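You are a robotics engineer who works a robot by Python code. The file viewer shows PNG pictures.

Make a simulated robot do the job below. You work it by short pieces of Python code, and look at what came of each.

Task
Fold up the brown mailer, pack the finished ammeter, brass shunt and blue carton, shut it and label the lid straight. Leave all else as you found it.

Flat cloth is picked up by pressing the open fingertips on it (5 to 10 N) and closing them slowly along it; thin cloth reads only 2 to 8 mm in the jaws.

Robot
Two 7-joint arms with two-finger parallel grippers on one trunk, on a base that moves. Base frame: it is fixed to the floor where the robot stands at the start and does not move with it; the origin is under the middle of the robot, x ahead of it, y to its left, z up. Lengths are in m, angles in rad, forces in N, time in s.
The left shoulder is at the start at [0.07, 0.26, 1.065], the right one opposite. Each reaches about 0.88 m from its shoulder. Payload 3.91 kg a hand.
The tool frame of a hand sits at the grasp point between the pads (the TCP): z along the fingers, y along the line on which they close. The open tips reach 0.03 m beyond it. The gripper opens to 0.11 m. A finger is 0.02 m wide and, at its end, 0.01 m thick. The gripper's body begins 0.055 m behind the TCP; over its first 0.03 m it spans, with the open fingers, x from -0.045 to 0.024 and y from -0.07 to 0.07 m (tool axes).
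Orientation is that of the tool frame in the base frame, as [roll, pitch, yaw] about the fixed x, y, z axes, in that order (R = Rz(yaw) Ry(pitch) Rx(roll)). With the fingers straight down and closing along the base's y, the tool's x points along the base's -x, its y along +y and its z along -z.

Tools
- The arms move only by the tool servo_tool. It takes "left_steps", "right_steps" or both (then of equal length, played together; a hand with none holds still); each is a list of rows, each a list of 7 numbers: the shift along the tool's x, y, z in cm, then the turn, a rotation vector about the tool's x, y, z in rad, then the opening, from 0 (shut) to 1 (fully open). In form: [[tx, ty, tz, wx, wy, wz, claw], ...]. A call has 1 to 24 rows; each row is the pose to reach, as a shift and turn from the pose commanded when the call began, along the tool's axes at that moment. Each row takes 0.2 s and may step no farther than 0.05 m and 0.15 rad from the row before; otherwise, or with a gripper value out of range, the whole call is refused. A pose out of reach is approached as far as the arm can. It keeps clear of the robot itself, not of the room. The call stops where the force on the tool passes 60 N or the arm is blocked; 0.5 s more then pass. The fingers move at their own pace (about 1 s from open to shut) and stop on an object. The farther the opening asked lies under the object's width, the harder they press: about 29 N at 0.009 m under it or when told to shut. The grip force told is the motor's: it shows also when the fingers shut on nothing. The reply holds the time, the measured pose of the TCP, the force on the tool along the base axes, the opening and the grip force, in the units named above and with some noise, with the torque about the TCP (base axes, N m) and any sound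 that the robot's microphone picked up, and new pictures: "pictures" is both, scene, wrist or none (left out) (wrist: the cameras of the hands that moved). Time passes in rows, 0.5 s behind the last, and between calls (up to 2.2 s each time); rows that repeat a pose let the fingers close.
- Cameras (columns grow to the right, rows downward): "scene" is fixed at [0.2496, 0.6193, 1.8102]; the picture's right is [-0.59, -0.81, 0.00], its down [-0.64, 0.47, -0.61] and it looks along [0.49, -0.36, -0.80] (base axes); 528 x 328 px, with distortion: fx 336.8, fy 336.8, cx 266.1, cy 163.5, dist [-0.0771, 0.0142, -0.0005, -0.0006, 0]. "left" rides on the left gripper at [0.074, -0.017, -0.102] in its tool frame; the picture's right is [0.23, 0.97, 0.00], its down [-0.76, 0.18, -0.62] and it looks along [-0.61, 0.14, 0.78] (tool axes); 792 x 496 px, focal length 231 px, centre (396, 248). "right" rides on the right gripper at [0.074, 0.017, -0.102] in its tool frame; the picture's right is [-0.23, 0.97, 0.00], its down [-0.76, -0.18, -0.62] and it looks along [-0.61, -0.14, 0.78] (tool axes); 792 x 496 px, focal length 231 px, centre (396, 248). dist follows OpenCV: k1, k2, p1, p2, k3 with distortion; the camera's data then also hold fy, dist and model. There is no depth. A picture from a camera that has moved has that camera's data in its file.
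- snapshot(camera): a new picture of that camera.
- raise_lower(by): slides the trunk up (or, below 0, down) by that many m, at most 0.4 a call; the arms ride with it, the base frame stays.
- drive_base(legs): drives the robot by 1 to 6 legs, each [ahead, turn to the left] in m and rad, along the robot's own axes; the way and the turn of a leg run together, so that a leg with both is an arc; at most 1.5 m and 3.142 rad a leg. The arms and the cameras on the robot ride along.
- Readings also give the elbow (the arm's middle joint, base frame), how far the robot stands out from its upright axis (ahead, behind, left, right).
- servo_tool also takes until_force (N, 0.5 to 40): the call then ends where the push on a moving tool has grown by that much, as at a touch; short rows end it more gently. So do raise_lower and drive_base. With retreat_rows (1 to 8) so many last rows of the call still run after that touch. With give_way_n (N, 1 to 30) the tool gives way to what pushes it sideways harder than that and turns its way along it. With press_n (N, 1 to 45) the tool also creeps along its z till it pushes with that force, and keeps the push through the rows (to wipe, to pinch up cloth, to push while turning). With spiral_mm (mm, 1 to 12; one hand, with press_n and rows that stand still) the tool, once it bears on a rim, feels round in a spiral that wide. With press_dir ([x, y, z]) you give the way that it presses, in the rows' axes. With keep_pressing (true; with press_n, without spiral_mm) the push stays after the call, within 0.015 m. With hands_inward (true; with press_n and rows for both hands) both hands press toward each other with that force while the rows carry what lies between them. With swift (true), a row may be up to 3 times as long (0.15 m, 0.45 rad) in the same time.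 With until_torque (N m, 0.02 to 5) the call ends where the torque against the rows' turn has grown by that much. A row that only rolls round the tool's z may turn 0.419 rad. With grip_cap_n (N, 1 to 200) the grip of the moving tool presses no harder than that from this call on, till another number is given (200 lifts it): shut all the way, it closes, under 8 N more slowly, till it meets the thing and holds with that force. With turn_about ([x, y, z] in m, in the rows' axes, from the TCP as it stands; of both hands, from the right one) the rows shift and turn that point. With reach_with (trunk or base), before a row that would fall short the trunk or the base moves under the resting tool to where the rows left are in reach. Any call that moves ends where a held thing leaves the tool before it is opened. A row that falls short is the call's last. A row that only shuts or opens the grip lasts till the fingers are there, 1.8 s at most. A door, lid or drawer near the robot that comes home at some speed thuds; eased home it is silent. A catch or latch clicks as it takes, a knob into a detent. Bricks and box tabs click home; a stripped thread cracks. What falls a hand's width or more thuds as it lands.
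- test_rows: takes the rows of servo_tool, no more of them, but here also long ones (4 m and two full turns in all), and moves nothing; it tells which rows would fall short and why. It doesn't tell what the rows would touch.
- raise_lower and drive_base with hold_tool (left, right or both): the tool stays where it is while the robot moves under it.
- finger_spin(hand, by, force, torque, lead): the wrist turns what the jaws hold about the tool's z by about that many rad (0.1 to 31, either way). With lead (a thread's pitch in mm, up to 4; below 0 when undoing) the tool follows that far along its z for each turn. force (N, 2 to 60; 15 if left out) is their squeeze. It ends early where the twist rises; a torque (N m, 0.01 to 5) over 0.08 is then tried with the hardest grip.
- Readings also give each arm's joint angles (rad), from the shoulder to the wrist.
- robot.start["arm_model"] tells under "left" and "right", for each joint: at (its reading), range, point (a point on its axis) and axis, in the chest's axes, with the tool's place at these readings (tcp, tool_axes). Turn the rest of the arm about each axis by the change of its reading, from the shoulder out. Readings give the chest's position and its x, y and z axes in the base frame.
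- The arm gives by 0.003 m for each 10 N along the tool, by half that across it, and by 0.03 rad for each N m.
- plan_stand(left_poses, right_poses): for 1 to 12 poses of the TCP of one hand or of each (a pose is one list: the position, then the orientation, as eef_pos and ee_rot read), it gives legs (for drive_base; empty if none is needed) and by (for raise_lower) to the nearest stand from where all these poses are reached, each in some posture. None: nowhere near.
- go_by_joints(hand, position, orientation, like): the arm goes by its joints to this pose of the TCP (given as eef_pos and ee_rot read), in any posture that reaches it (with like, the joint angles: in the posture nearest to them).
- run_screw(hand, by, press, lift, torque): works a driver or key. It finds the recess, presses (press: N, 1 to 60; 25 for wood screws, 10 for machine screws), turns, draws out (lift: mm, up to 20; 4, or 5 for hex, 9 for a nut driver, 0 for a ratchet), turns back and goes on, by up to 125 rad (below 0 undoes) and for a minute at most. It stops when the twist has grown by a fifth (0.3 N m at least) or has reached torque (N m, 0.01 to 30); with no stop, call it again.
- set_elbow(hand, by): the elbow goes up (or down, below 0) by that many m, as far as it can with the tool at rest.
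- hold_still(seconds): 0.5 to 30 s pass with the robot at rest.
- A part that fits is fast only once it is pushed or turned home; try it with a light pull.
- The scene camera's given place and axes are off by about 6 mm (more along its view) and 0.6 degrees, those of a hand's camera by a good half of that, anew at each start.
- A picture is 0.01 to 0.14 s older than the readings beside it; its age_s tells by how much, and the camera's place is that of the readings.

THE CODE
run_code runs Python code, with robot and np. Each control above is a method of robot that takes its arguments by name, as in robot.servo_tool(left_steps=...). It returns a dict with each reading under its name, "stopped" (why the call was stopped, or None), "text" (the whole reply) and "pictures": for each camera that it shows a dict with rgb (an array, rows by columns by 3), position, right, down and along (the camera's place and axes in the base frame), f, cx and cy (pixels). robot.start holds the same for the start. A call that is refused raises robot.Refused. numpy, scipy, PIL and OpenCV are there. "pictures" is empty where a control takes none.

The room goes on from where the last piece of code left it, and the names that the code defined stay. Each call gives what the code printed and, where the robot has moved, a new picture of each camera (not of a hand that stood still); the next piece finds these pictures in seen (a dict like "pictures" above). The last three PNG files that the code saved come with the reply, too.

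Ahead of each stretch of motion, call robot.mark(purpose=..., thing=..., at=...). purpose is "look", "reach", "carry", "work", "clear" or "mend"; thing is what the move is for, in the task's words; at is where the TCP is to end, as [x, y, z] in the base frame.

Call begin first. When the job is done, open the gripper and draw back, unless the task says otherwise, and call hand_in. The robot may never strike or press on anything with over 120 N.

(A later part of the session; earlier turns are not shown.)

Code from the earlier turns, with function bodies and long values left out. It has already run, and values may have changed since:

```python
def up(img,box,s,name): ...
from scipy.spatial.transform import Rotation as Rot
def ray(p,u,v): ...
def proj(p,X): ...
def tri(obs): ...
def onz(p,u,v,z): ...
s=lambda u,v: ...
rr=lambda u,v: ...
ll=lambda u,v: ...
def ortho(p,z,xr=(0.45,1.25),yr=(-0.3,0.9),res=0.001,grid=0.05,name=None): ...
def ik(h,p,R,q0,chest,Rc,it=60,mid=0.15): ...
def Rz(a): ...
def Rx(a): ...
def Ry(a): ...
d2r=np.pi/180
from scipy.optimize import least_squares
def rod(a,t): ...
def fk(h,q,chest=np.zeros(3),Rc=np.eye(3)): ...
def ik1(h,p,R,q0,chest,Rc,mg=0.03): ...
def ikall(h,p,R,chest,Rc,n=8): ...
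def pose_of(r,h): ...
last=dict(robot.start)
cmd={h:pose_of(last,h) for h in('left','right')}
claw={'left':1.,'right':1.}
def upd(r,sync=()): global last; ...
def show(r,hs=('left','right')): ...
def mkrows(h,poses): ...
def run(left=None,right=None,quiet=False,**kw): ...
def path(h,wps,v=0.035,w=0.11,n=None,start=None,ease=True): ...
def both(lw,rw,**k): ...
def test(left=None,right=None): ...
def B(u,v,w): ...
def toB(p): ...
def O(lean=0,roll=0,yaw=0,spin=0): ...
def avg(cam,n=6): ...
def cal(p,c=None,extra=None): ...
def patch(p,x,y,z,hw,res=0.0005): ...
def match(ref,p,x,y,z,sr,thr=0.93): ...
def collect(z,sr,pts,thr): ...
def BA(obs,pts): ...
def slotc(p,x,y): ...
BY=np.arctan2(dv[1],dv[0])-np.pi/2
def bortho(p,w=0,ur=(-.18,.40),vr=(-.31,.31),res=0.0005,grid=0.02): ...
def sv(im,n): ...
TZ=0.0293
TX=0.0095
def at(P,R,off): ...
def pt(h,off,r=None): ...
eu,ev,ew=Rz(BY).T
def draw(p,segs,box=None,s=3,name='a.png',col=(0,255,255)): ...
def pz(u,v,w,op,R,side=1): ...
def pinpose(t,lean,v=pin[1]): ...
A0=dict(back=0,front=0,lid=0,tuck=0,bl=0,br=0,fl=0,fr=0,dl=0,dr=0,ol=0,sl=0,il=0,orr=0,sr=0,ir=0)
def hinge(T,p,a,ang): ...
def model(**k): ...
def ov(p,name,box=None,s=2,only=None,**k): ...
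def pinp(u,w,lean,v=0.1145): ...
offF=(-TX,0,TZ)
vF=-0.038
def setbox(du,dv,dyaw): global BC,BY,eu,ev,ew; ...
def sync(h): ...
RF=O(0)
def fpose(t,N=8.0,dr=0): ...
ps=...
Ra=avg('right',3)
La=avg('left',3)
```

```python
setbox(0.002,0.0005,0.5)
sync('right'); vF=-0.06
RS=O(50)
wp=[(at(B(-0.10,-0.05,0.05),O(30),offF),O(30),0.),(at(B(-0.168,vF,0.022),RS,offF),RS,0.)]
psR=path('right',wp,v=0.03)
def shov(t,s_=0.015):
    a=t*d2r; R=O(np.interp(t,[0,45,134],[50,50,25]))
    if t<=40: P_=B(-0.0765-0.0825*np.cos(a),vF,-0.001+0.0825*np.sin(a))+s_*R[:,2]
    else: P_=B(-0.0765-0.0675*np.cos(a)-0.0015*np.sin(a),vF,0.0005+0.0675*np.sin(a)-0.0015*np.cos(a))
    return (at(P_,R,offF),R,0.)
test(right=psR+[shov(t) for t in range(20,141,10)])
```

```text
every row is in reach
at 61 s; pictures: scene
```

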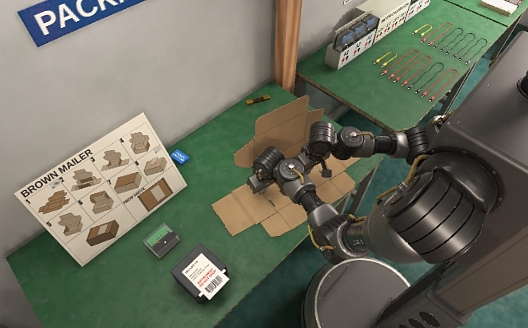

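```python
robot.mark(purpose='mend',thing='brown mailer',at=psR[-1][0].tolist())
r=run(right=psR); print(pt('right',offF))
def rollrows(h,angs,vax,lift):
    pa,Ra_=pose_of(last,h); pc,Rc_=cmd[h]; ax=B(0,vax,0.0); out=[]
    for k,a in enumerate(angs):
        Qr=rod(eu,a*d2r); out.append((pc+(Qr@(pa-ax)+ax-pa)+ew*lift*min(1,(k+1)/2),Qr@Rc_,claw[h]))
    return out
ps=rollrows('left',[0,-1,-3,-5,-7,-8.5,-9,-9],0.125,0.005)
robot.mark(purpose='work',thing='brown mailer',at=ps[-1][0].tolist())
r=run(left=ps,press_n=12,press_dir=(cmd['left'][1].T@[0,0,-1]).tolist(),keep_pressing=True)
Ra=avg('right',3); La=avg('left',3); Sa=avg('scene',2)
segs=[([B(-0.159,v,(0.118-v)*np.sin(t*d2r)+0.001) for v in(0.115,-0.115)],t) for t in(0,3,6,9,12)]
draw(Ra,segs,(0,0,792,330),2,'a.png'); sv(Sa['rgb'],'b.png')
```

```text
t 64.1 stopped: None
 right: p [0.5362 0.0714 0.8351] err mm [-2.9  0.  -0.7] rot err 0.009 F [-0.2, 0.8, 0.6] M [-0.01, -0.01, 0.02] w 0.0 g 22.2 q [ 0.7  -0.12 -2.38  1.56  0.26 -1.88  2.25]
  > right joints allow a turn about the tool's z of: [1.047, -2.269]
[-0.1708 -0.06    0.0215]
t 65.5 stopped: stopped in row 5 (left hand): the arm was blocked (arm near the robot's body); the commanded pose is now the measured one
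 left: p [0.755  0.2414 0.8348] err mm [0.1 0.  0.1] rot err 0.000 F [0.6, 0.2, 0.5] M [0.19, 0.11, -0.03] w 0.0026 g 28.9 q [ 0.24 -0.16 -0.19  1.35  0.35 -1.44 -0.36]
  > left joints allow a turn about the tool's z of: [5.585, 0.0]
  > stops so far: 1
  > stopped in row 5 (left hand): the arm was blocked (arm near the robot's body); the commanded pose is now the measured one
at 66 s; pictures: scene, right, left, a.png, b.png
```

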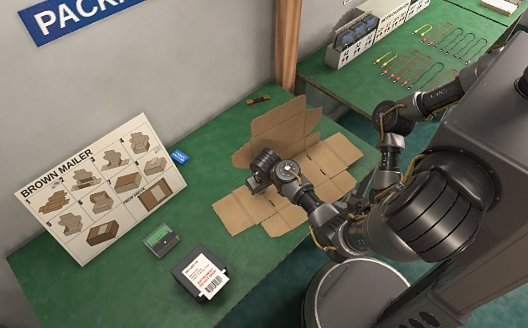

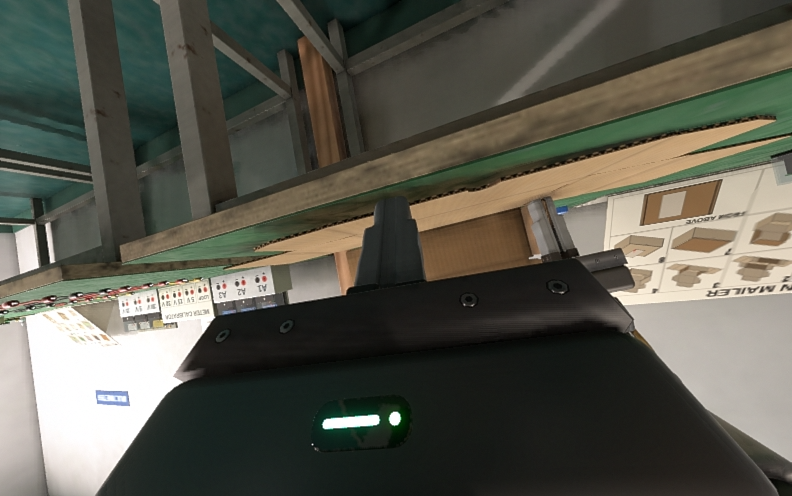

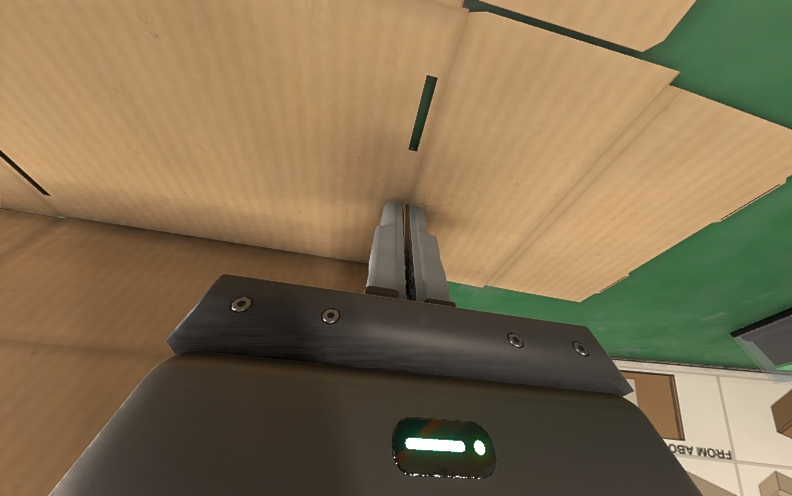

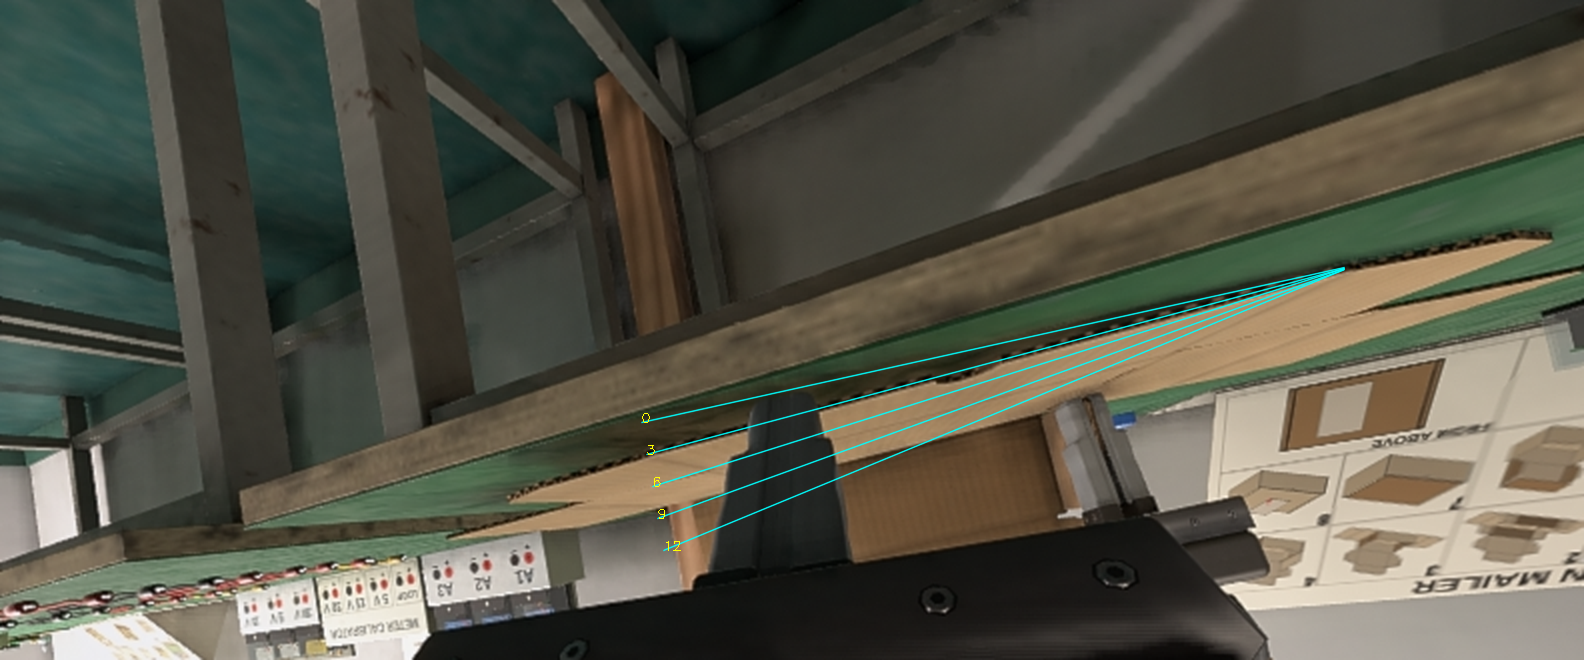

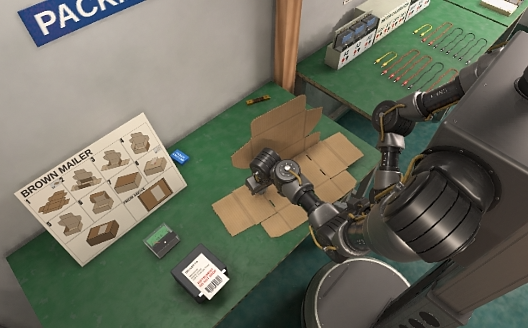

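```python
def chest(): return np.array(last['chest position']),np.array(last['chest axes']).T
def nullfam(h,p=None,R=None,q=None,n=14,st=0.15):
    ch,Rc=chest(); q=np.array(last[h+'_joint angles']) if q is None else q
    if p is None: p,R,_,_=fk(h,q,ch,Rc)
    out=[]
    for sg in(1,-1):
        qq=q.copy(); prev=None; L=[]
        for i in range(n):
            P_,T,pts,axs=fk(h,qq,ch,Rc); J=np.vstack([np.cross(axs,P_-pts).T,axs.T]); nv=np.linalg.svd(J)[2][-1]
            if prev is None: nv=nv*np.sign(nv[2])*sg
            elif nv@prev<0: nv=-nv
            prev=nv; qq=qq+st*nv
            for k in range(4):
                P_,T,pts,axs=fk(h,qq,ch,Rc); J=np.vstack([np.cross(axs,P_-pts).T,axs.T])
                qq=qq+np.linalg.pinv(J)@np.r_[p-P_,Rot.from_matrix(R@T.T).as_rotvec()]
            L.append((qq.copy(),pts[3].copy()))
        out=(L[::-1]+[(q,fk(h,q,ch,Rc)[2][3])]) if sg==1 else out+L
    return out
for q_,e_ in nullfam('left',n=8,st=0.3): print(q_.round(2),e_.round(3))
for h in('left','right'): print(h,fk(h,last[h+'_joint angles'],*chest())[2].round(3))
ps=rollrows('left',[-1,-3,-5,-6.5],0.125,0.0); test(left=ps)
```

```text
[ 0.61 -0.64  0.81  1.2   1.11 -0.79 -1.83] [0.516 0.116 1.146]
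[ 0.52 -0.59  0.6   1.19  1.13 -0.9  -1.7 ] [0.5   0.127 1.125]
[ 0.45 -0.52  0.39  1.19  1.14 -1.02 -1.56] [0.484 0.142 1.106]
[ 0.39 -0.44  0.2   1.2   1.11 -1.14 -1.39] [0.469 0.16  1.087]
[ 0.34 -0.37  0.04  1.22  1.04 -1.25 -1.2 ] [0.455 0.18  1.072]
[ 0.31 -0.3  -0.07  1.26  0.91 -1.33 -1.  ] [0.441 0.2   1.059]
[ 0.28 -0.24 -0.14  1.29  0.75 -1.38 -0.78] [0.43  0.217 1.05 ]
[ 0.26 -0.19 -0.18  1.33  0.55 -1.42 -0.57] [0.421 0.232 1.044]
[ 0.24 -0.16 -0.19  1.35  0.35 -1.44 -0.36] [0.414 0.245 1.039]
[ 0.24 -0.12 -0.18  1.36  0.13 -1.44 -0.16] [0.411 0.257 1.037]
[ 0.24 -0.1  -0.17  1.36 -0.09 -1.44  0.05] [0.411 0.268 1.036]
[ 0.26 -0.07 -0.16  1.35 -0.3  -1.44  0.25] [0.415 0.279 1.037]
[ 0.28 -0.04 -0.16  1.33 -0.51 -1.42  0.46] [0.421 0.292 1.039]
[ 0.31 -0.   -0.19  1.3  -0.71 -1.39  0.67] [0.43  0.306 1.043]
[ 0.36  0.04 -0.24  1.26 -0.88 -1.34  0.89] [0.443 0.324 1.05 ]
[ 0.41  0.1  -0.34  1.23 -1.02 -1.26  1.1 ] [0.457 0.344 1.06 ]
[ 0.48  0.16 -0.49  1.2  -1.1  -1.16  1.3 ] [0.473 0.365 1.072]
left [[0.298 0.217 1.394]
 [0.286 0.289 1.394]
 [0.315 0.276 1.285]
 [0.414 0.245 1.039]
 [0.647 0.23  1.02 ]
 [0.721 0.253 1.021]
 [0.731 0.249 0.966]]
right [[ 0.359 -0.153  1.394]
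 [ 0.371 -0.224  1.394]
 [ 0.441 -0.199  1.308]
 [ 0.582 -0.123  1.095]
 [ 0.438  0.019  0.977]
 [ 0.393  0.078  0.957]
 [ 0.435  0.077  0.922]]
every row is in reach
at 66 s; pictures: scene
```

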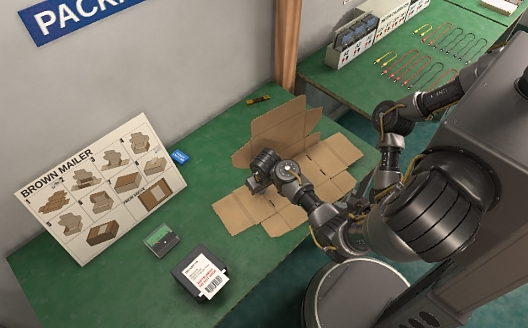

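```python
ps=rollrows('left',[-1,-2.5,-4,-5.5,-6.5],0.125,-0.0015)
robot.mark(purpose='work',thing='brown mailer',at=ps[-1][0].tolist())
r=run(left=ps)
Ra=avg('right',3)
draw(Ra,segs,(0,0,792,330),2,'a.png')
R_=Rz(BY).T@pose_of(last,'left')[1]; print(np.degrees(np.arcsin(R_[2,1])))
```

```text
t 67.5 stopped: None
 left: p [0.756  0.245  0.8332] err mm [ 0.9 -0.1 -0.5] rot err 0.007 F [-1.5, -0.6, 4.9] M [0.25, 0.09, 0.02] w 0.0026 g 28.8 q [ 0.25 -0.16  0.05  1.34 -0.26 -1.45  0.04]
  > left joints allow a turn about the tool's z of: [5.585, 0.0]
  > stops so far: 1
-9.454334054825615
at 67 s; pictures: scene, left, a.png
```

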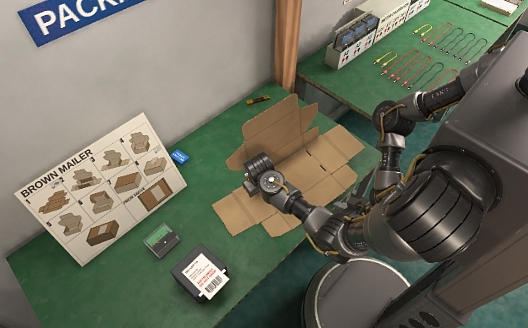

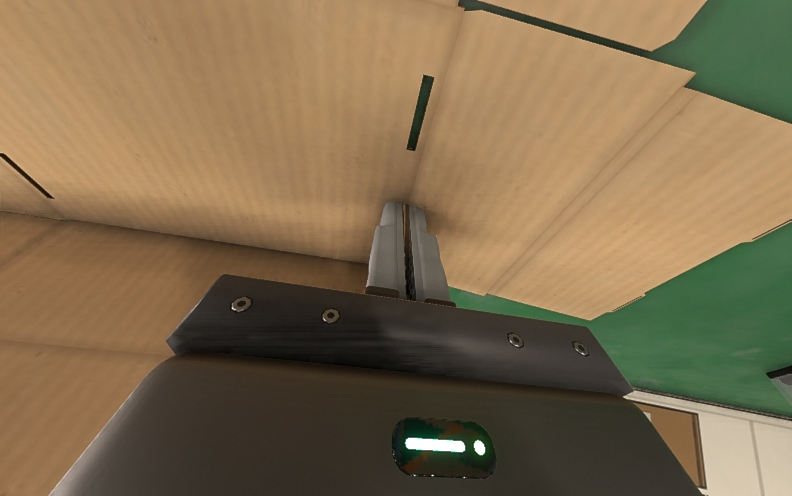

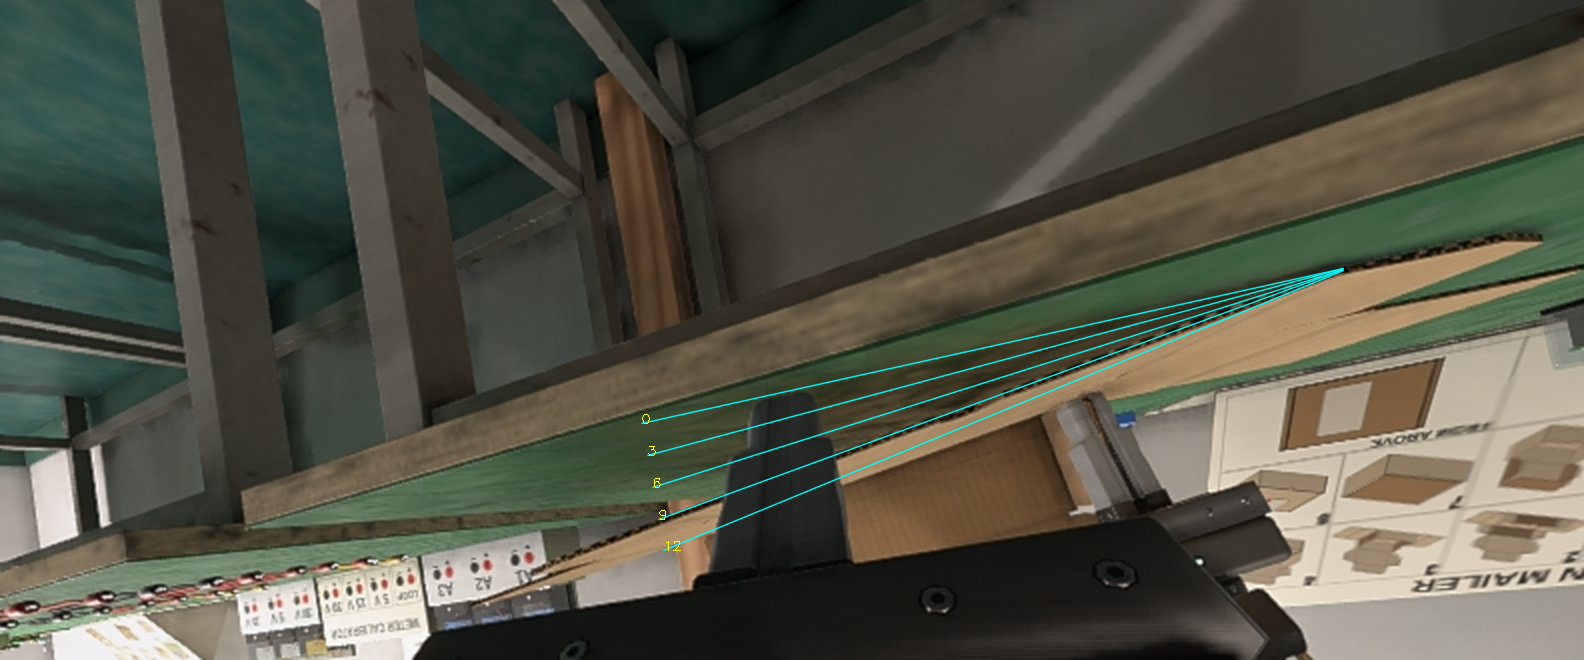

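```python
sync('right')
pr=[(at(B(u,vF,w),RS,offF),RS,0.) for u,w in[(-0.163,0.018),(-0.154,0.0168),(-0.147,0.017)]]+[shov(t) for t in(20,21,23,26,30,35)]
pl=[(cmd['left'][0],cmd['left'][1],0.)]*3+rollrows('left',[1.5,3.5,5.5,7.5,9.0,9.2],0.125,0.0)
pl=[(p-ew*0.0055*np.clip((i-4)/4,0,1),R,c) for i,(p,R,c) in enumerate(pl)]
pr+=[shov(t) for t in(44,54,65,76,87,98,109,119,127,133,136)]
robot.mark(purpose='work',thing='brown mailer',at=pr[-1][0].tolist())
r=run(left=pl,right=pr); print(pt('right',offF),pt('left',(TX,0,TZ)))
```

```text
t 71.9 stopped: None
 left: p [0.7565 0.2381 0.8337] err mm [ 1.6 -2.1  6.4] rot err 0.011 F [-0.4, -1.6, 16.0] M [0.4, 0.21, 0.36] w 0.0024 g 29.0 q [ 0.26 -0.05 -0.27  1.35 -0.12 -1.43  0.18]
 right: p [0.6845 0.064  0.8741] err mm [-1.  -1.4  0.8] rot err 0.004 F [-1.0, 0.5, 3.7] M [0.04, -0.06, 0.07] w 0.0 g 21.9 q [ 0.4   0.17 -1.23  1.66  0.12 -1.57  1.31]
  > left joints allow a turn about the tool's z of: [5.585, -1.222]
  > right joints allow a turn about the tool's z of: [2.793, -5.585]
  > stops so far: 1
[-0.0299 -0.0613  0.0493] [0.0098 0.1155 0.0009]
at 72 s; pictures: scene, right, left
```

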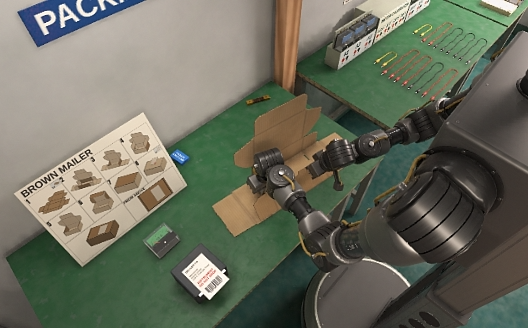

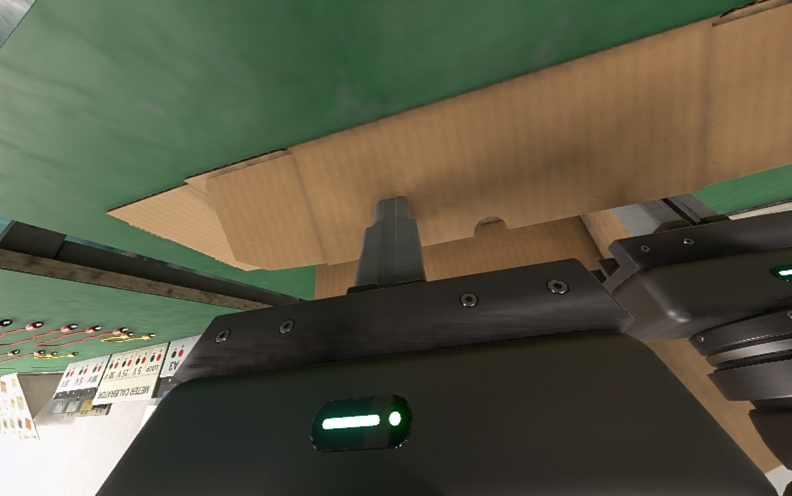

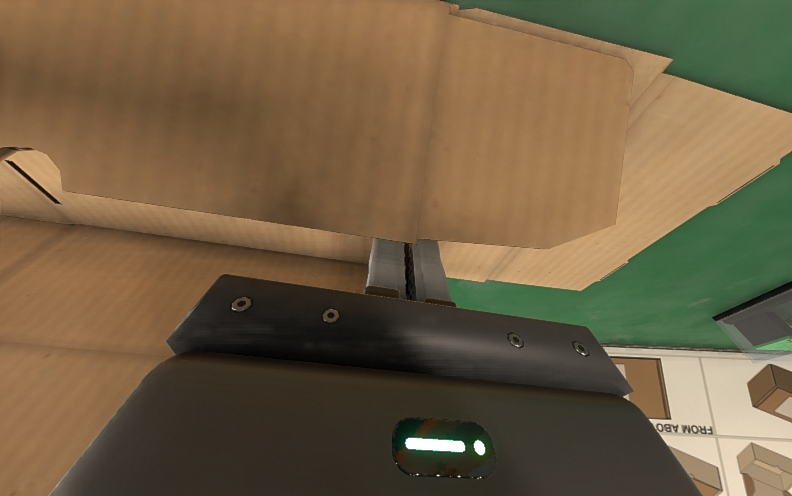

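```python
Ra=avg('right',2); ov(Ra,'c.png',(0,0,792,330),2,back=90,bl=90,front=134)
RS2=O(25)
ps=[(at(B(-0.0765-0.0675*np.cos(t*d2r)-0.0015*np.sin(t*d2r),vF,0.0005+0.0675*np.sin(t*d2r)),RS2,offF),RS2,0.) for t in(130,118,104,90)]+[(at(B(-0.094,-0.075,0.062),RS2,offF),RS2,0.),(at(B(-0.102,-0.095,0.058),RS2,offF),RS2,0.)]
robot.mark(purpose='reach',thing='brown mailer',at=ps[-1][0].tolist())
r=run(right=ps)
Ra=avg('right',2); La=avg('left',2); Sa=avg('scene',3)
ov(Ra,'a.png',(0,0,792,400),2,back=90,bl=90,front=90); ov(Sa,'b.png',(190,60,390,250),6,back=90,bl=90,front=90)
```

```text
t 73.7 stopped: None
 right: p [0.6101 0.0333 0.8844] err mm [-1.  -0.1  1.6] rot err 0.004 F [-1.0, 1.4, -0.3] M [0.03, -0.01, 0.01] w 0.0 g 22.4 q [ 0.43  0.28 -1.49  1.89  0.16 -1.69  1.52]
  > right joints allow a turn about the tool's z of: [2.094, -5.236]
  > stops so far: 1
at 74 s; pictures: scene, right, c.png, a.png, b.png
```

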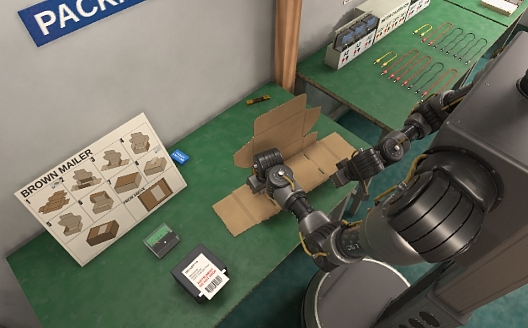

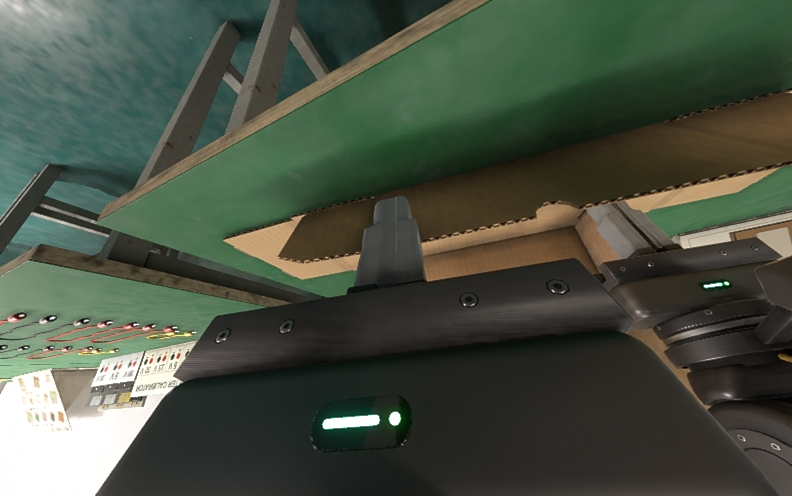

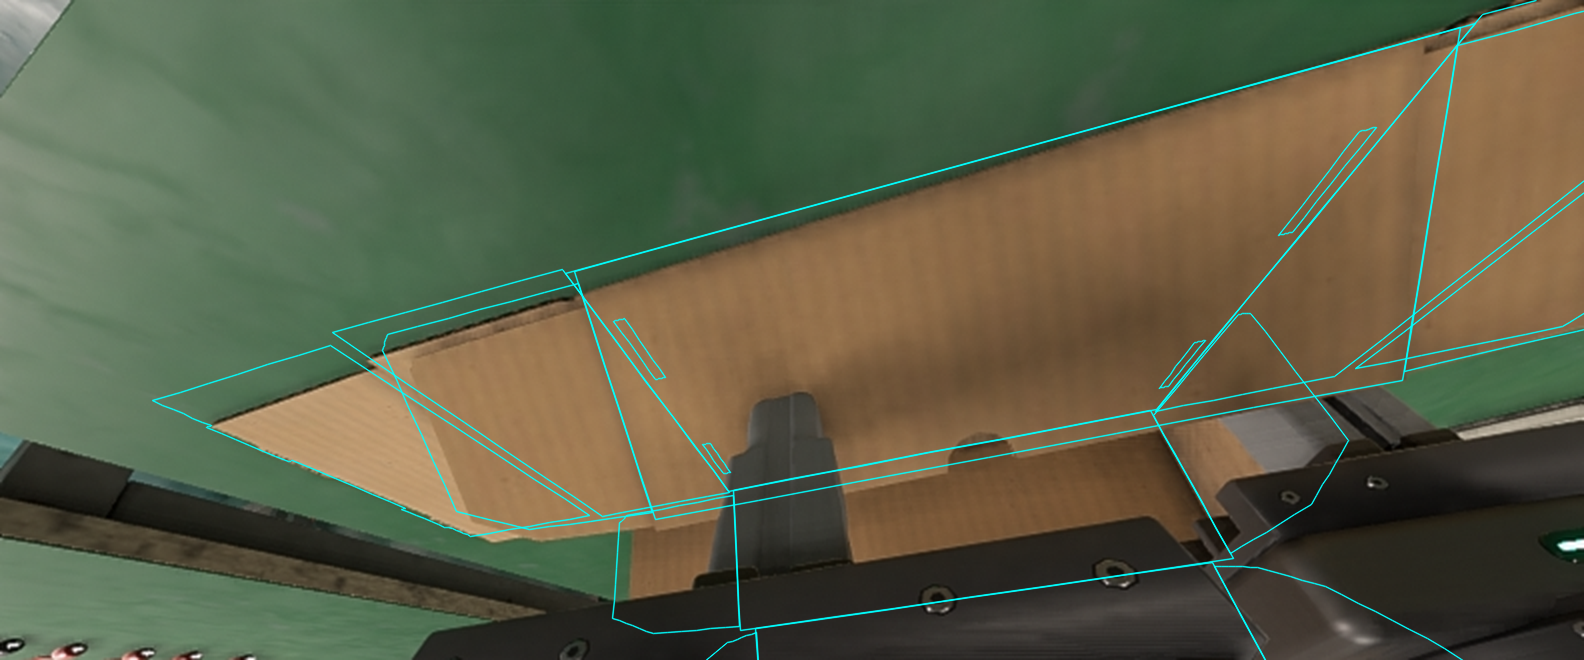

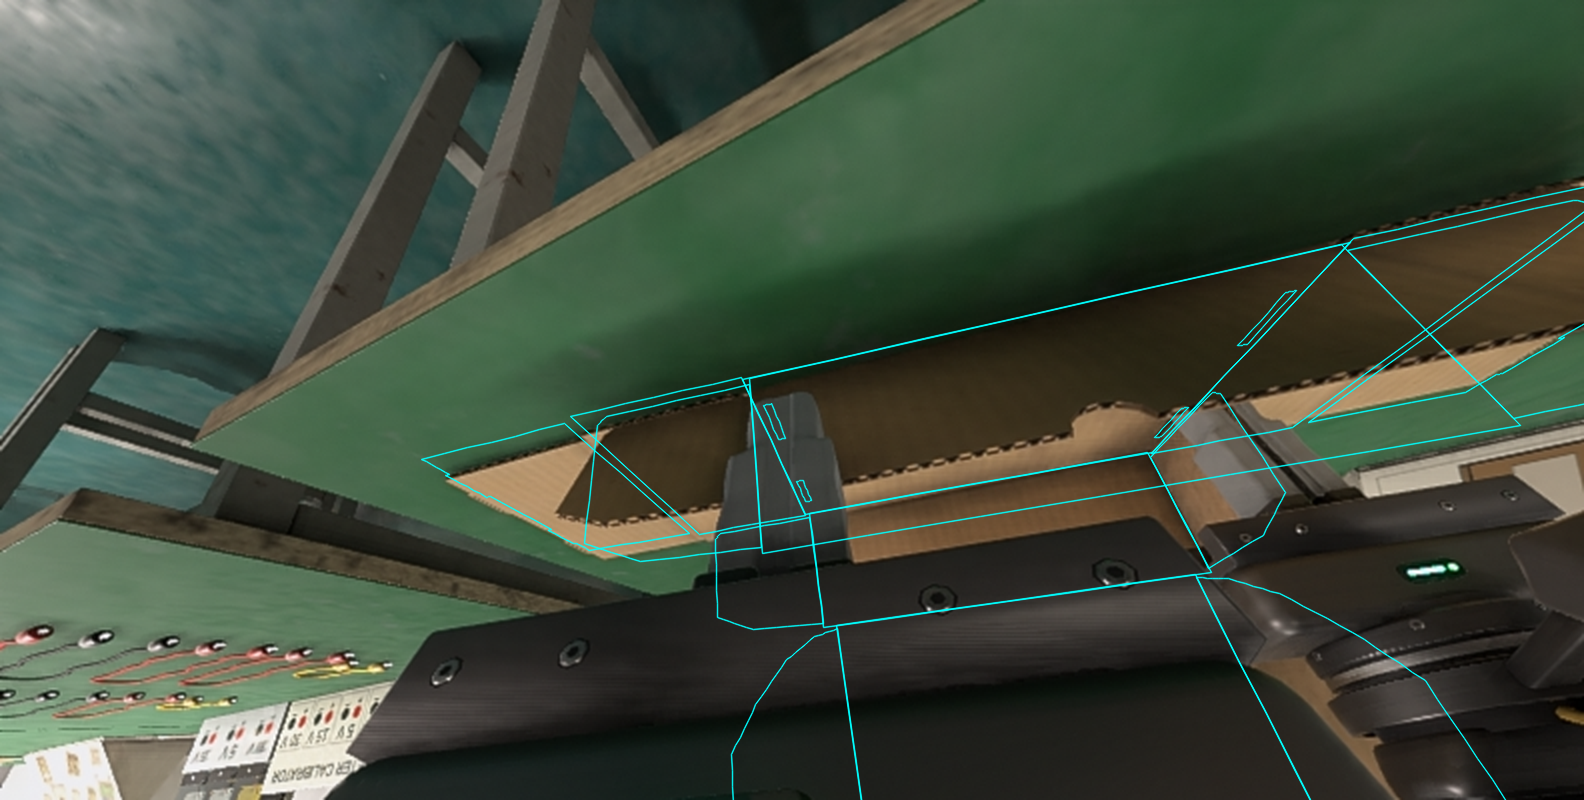

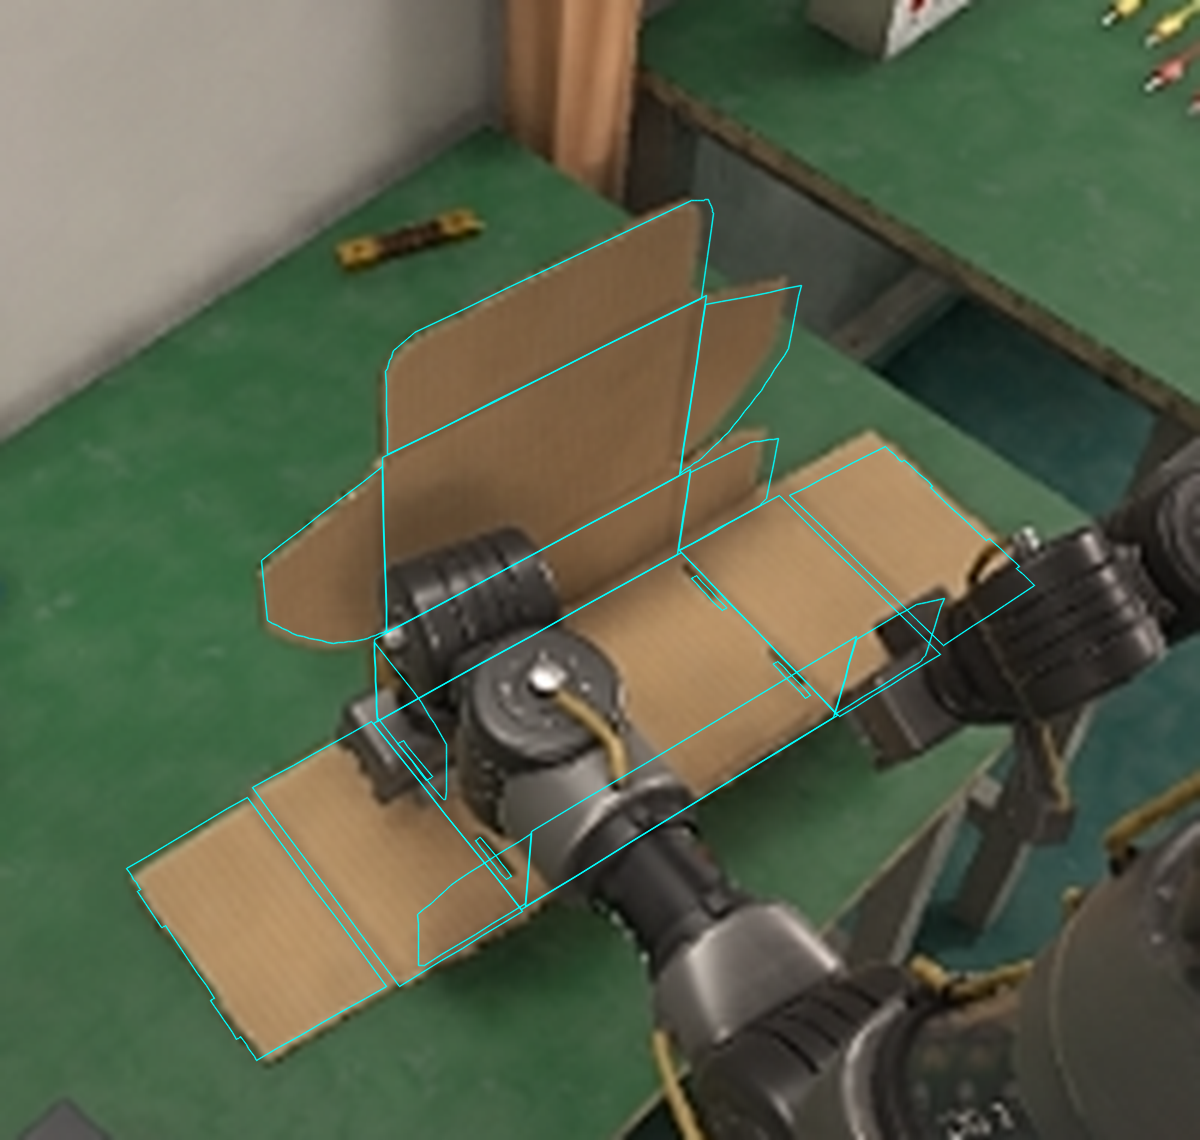

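```python
def frames(**k):
    A={**A0,**k}; I=np.eye(4); h=1; F={'base':I}
    F['back']=hinge(I,(76.5,0,h),(0,-1,0),A['back']); F['front']=hinge(I,(-76.5,0,h),(0,1,0),A['front'])
    F['lid']=hinge(F['back'],(159,0,h),(0,-1,0),A['lid']); F['tuck']=hinge(F['lid'],(309,0,h),(0,-1,0),A['tuck'])
    for s_,n in((1,'l'),(-1,'r')):
        F['b'+n]=hinge(F['back'],(0,115*s_,h),(s_,0,0),A['b'+n]); F['f'+n]=hinge(F['front'],(0,115*s_,h),(s_,0,0),A['f'+n])
        F['d'+n]=hinge(F['lid'],(0,106.5*s_,h),(s_,0,0),A['d'+n]); F['o'+n]=hinge(I,(0,118*s_,h),(s_,0,0),A['ol' if s_>0 else 'orr'])
        F['s'+n]=hinge(F['o'+n],(0,201.5*s_,h),(s_,0,0),A['s'+n]); F['i'+n]=hinge(F['s'+n],(0,207.5*s_,h),(s_,0,0),A['i'+n])
    return F
def mp(panel,u,v,h=1,**k): return (frames(**k)[panel]@np.array([u,v,h,1.]))[:3]/1000
def fit(obs,free,pose=True,apply=False,**k):
    "obs: (pic,panel,u,v,px,py)"
    cs={id(o[0]):cal(o[0]) for o in obs}
    def f(x):
        kk={**k,**dict(zip(free,x[3:]))}; F=frames(**kk); res=[]
        for p,pa,u,v,px,py in obs:
            X=(F[pa]@np.array([u,v,1,1.]))[:3]/1000; X=Rz(x[2]*d2r)@X+[x[0]/1e3,x[1]/1e3,0]
            res+=list(proj(cs[id(p)],B(*X))[0]-[px,py])
        return np.r_[res,x[:3]*(0.01 if pose else 100)]
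    s_=least_squares(f,np.r_[0,0,0,[k.get(n,0) for n in free]]); x=s_.x
    print('du,dv,dyaw',x[:3].round(2),dict(zip(free,x[3:].round(1))),'res',s_.fun[:-3].round(1))
    if apply: setbox(x[0]/1e3,x[1]/1e3,x[2])
    return dict(zip(free,x[3:]))
a=lambda x,y:(x/2,y/2); sc=lambda x,y:(190+x/6,60+y/6)
fit([(Ra,'ir',-71.5,-289.5,*a(446,477)),(Ra,'front',-159,-10,*a(1073,434)),(Ra,'front',-159,10,*a(1160,416)),(Ra,'fr',-142,-188,*a(557,515)),
 (Sa,'ir',71.5,-289.5,*sc(872,432)),(Sa,'il',-71.5,289.5,*sc(264,1063)),(Sa,'il',71.5,289.5,*sc(128,874)),(Sa,'base',40.5,-112,*sc(699,580))],['front'],front=75,back=90,apply=True)
sv(La['rgb'],'b.png'); ov(Ra,'a.png',(0,0,792,400),2,back=90,bl=90,front=75)
```

```text
du,dv,dyaw [6.39 0.71 2.11] {'front': np.float64(63.6)} res [ 0.9 -0.7  2.5 -0.2 -2.1  0.8 -1.5 -0.5 -1.3  0.1  0.   0.2 -0.4  0.5 -0.5  0.7]
at 74 s; pictures: b.png, a.png
```

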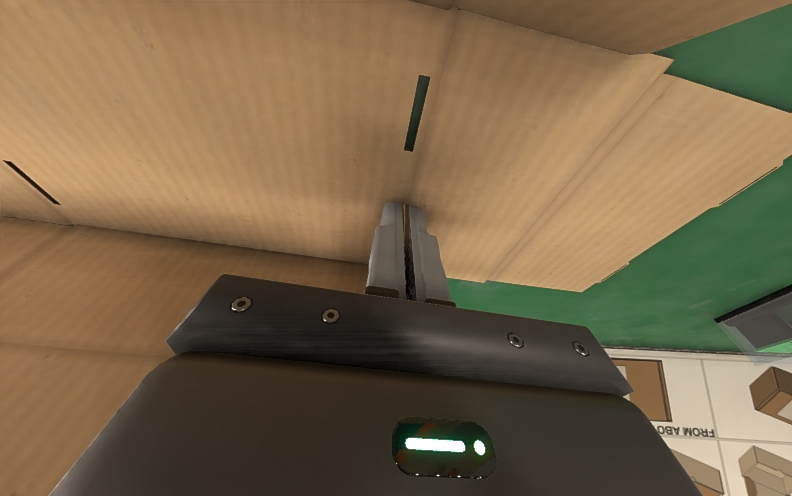

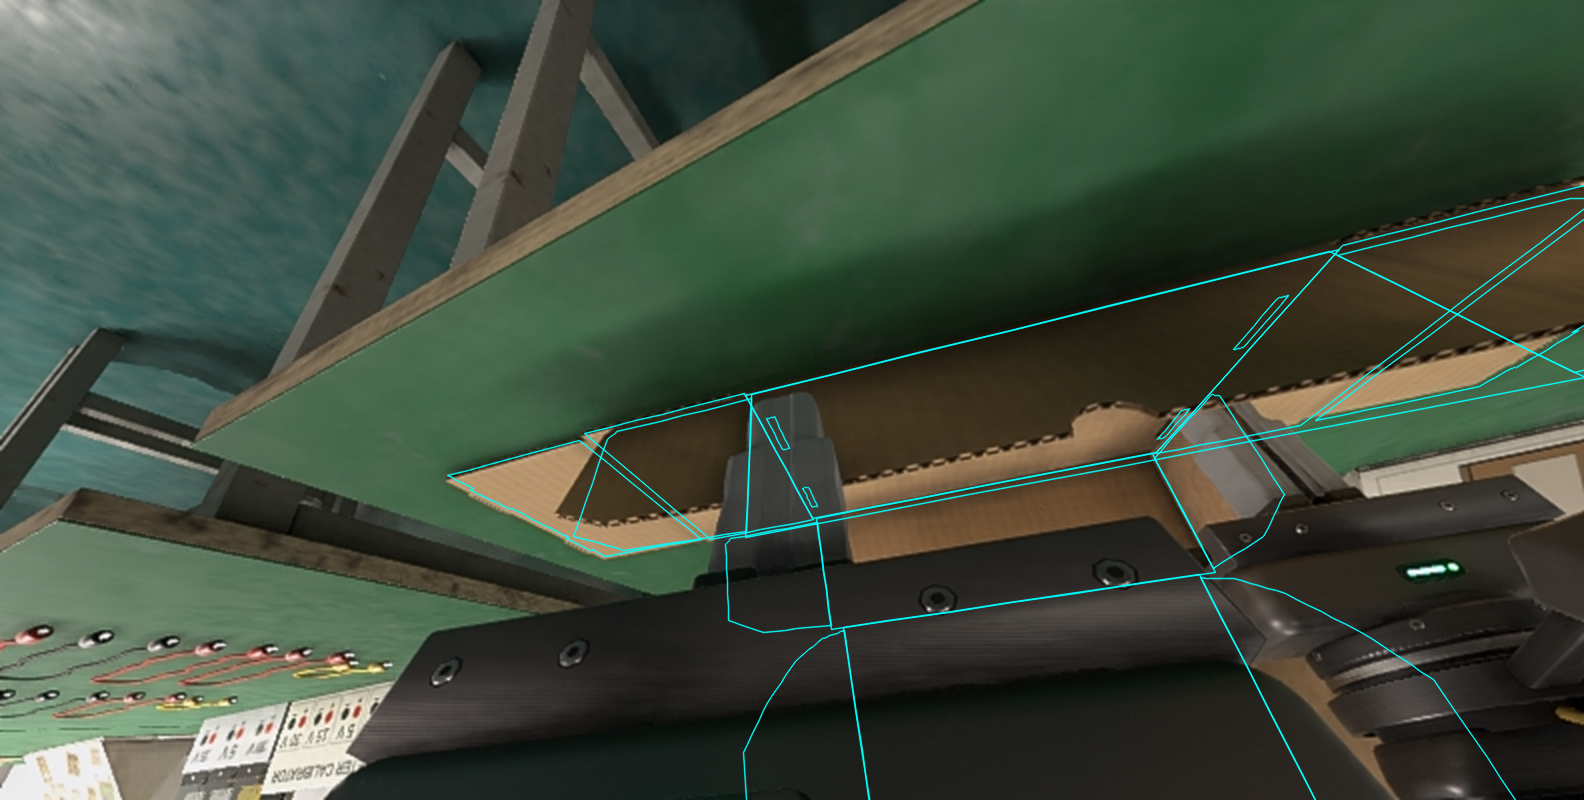

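```python
sync('left'); sync('right')
print(pt('left',(TX,0,TZ)),pt('right',offF))
vF=-0.075
def fw(t,lean,v=None,r_=0.0675):
    a=t*d2r; R=O(lean); return (at(B(-0.0765-r_*np.cos(a)-0.0015*np.sin(a),vF if v is None else v,0.0005+r_*np.sin(a)-0.0015*np.cos(a)),R,offF),R,0.)
pr=[fw(62,25,-0.085)]+[fw(t,np.interp(t,[90,164],[25,14])) for t in(70,82,96,110,124,137,148,156,161,163.5,164)]
test(right=pr)
robot.mark(purpose='work',thing='brown mailer',at=pr[-1][0].tolist())
p0,R0_=cmd['left']
r=run(left=[(p0,R0_,0.0)]*3,press_n=32,press_dir=(R0_.T@[0,0,-1]).tolist(),keep_pressing=True)
r=run(right=pr); print(pt('right',offF),last['left_wrist_force'])
r=robot.hold_still(seconds=3); upd(r); show(r,('right',))
Ra=avg('right',2); ov(Ra,'a.png',(0,0,792,400),2,back=90,bl=90,front=162)
```

```text
[0.0077 0.1146 0.0009] [-0.1128 -0.0917  0.0597]
every row is in reach
t 74.4 stopped: None
 left: p [0.7565 0.2384 0.8336] err mm [-1.2 -0.   9.2] rot err 0.000 F [-2.5, -0.7, 31.0] M [0.11, 0.34, 0.26] w 0.0024 g 28.8 q [ 0.26 -0.06 -0.25  1.34 -0.12 -1.42  0.17]
  > left joints allow a turn about the tool's z of: [5.585, -1.047]
  > stops so far: 1
t 77.3 stopped: None
 right: p [0.7141 0.0491 0.8534] err mm [-1.6  0.3  4.4] rot err 0.002 F [-6.5, -2.8, 12.0] M [-0.06, -0.08, -0.01] w 0.0 g 22.2 q [ 0.24  0.03 -0.78  1.52  0.04 -1.54  0.9 ]
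  > right joints allow a turn about the tool's z of: [2.094, -6.283]
  > stops so far: 1
[-0.0136 -0.0747  0.025 ] [0.6, 3.3, 33.1]
t 80.6 stopped: None
 right: p [0.7144 0.0491 0.8529] err mm [-1.3  0.3  3.9] rot err 0.002 F [-5.0, -1.6, 12.7] M [-0.02, -0.02, -0.03] w 0.0 g 22.5 q [ 0.24  0.03 -0.77  1.52  0.04 -1.53  0.9 ]
  > stops so far: 1
at 81 s; pictures: scene, right, a.png
```

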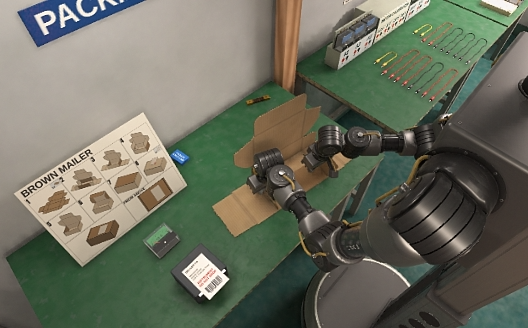

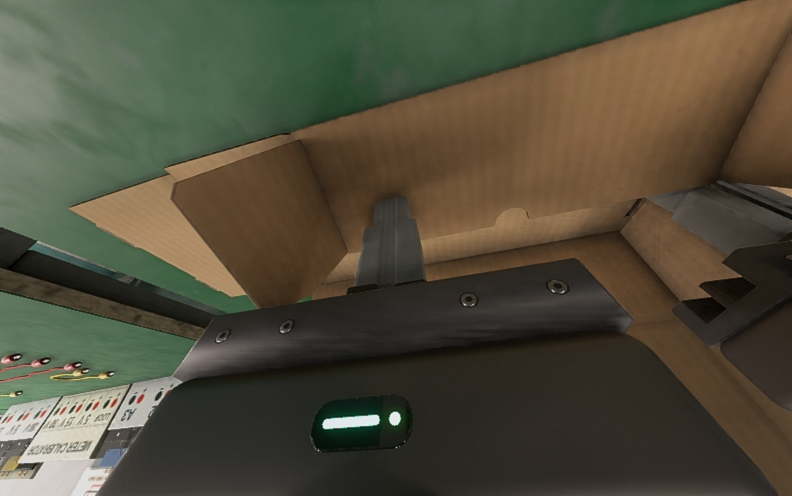

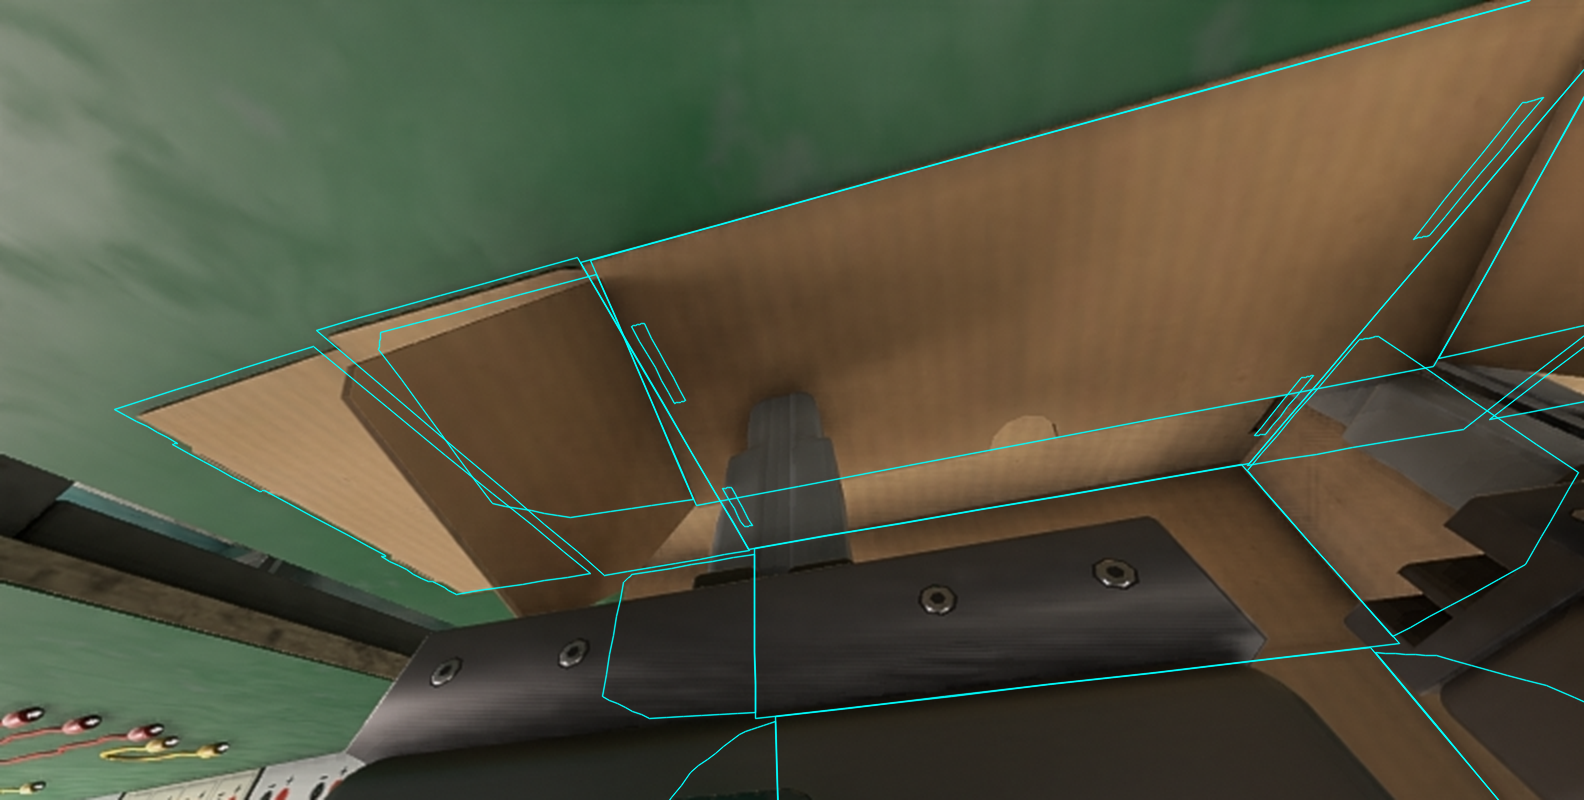

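```python
pr=[fw(t,np.interp(t,[90,164],[25,14])) for t in(158,146,130,113,96,80)]+[fw(66,25,-0.10),fw(60,25,-0.125,0.07)]
robot.mark(purpose='reach',thing='brown mailer',at=pr[-1][0].tolist())
r=run(right=pr)
Ra=avg('right',2); La=avg('left',2); Sa=avg('scene',3)
ov(Ra,'a.png',(0,0,792,400),2,back=90,bl=90,front=85); ov(Sa,'b.png',(190,60,390,250),6,back=90,bl=90,front=85); ov(La,'c.png',(0,0,792,400),2,back=90,bl=90,front=85)
```

```text
t 83.2 stopped: None
 right: p [ 0.6092 -0.0019  0.8816] err mm [-0.8 -1.2 -3.6] rot err 0.003 F [-0.3, 0.2, -0.2] M [0.0, 0.0, 0.03] w 0.0 g 21.8 q [ 0.42  0.38 -1.48  1.96  0.18 -1.66  1.47]
  > right joints allow a turn about the tool's z of: [2.094, -5.236]
  > stops so far: 1
at 83 s; pictures: scene, right, a.png, b.png, c.png
```

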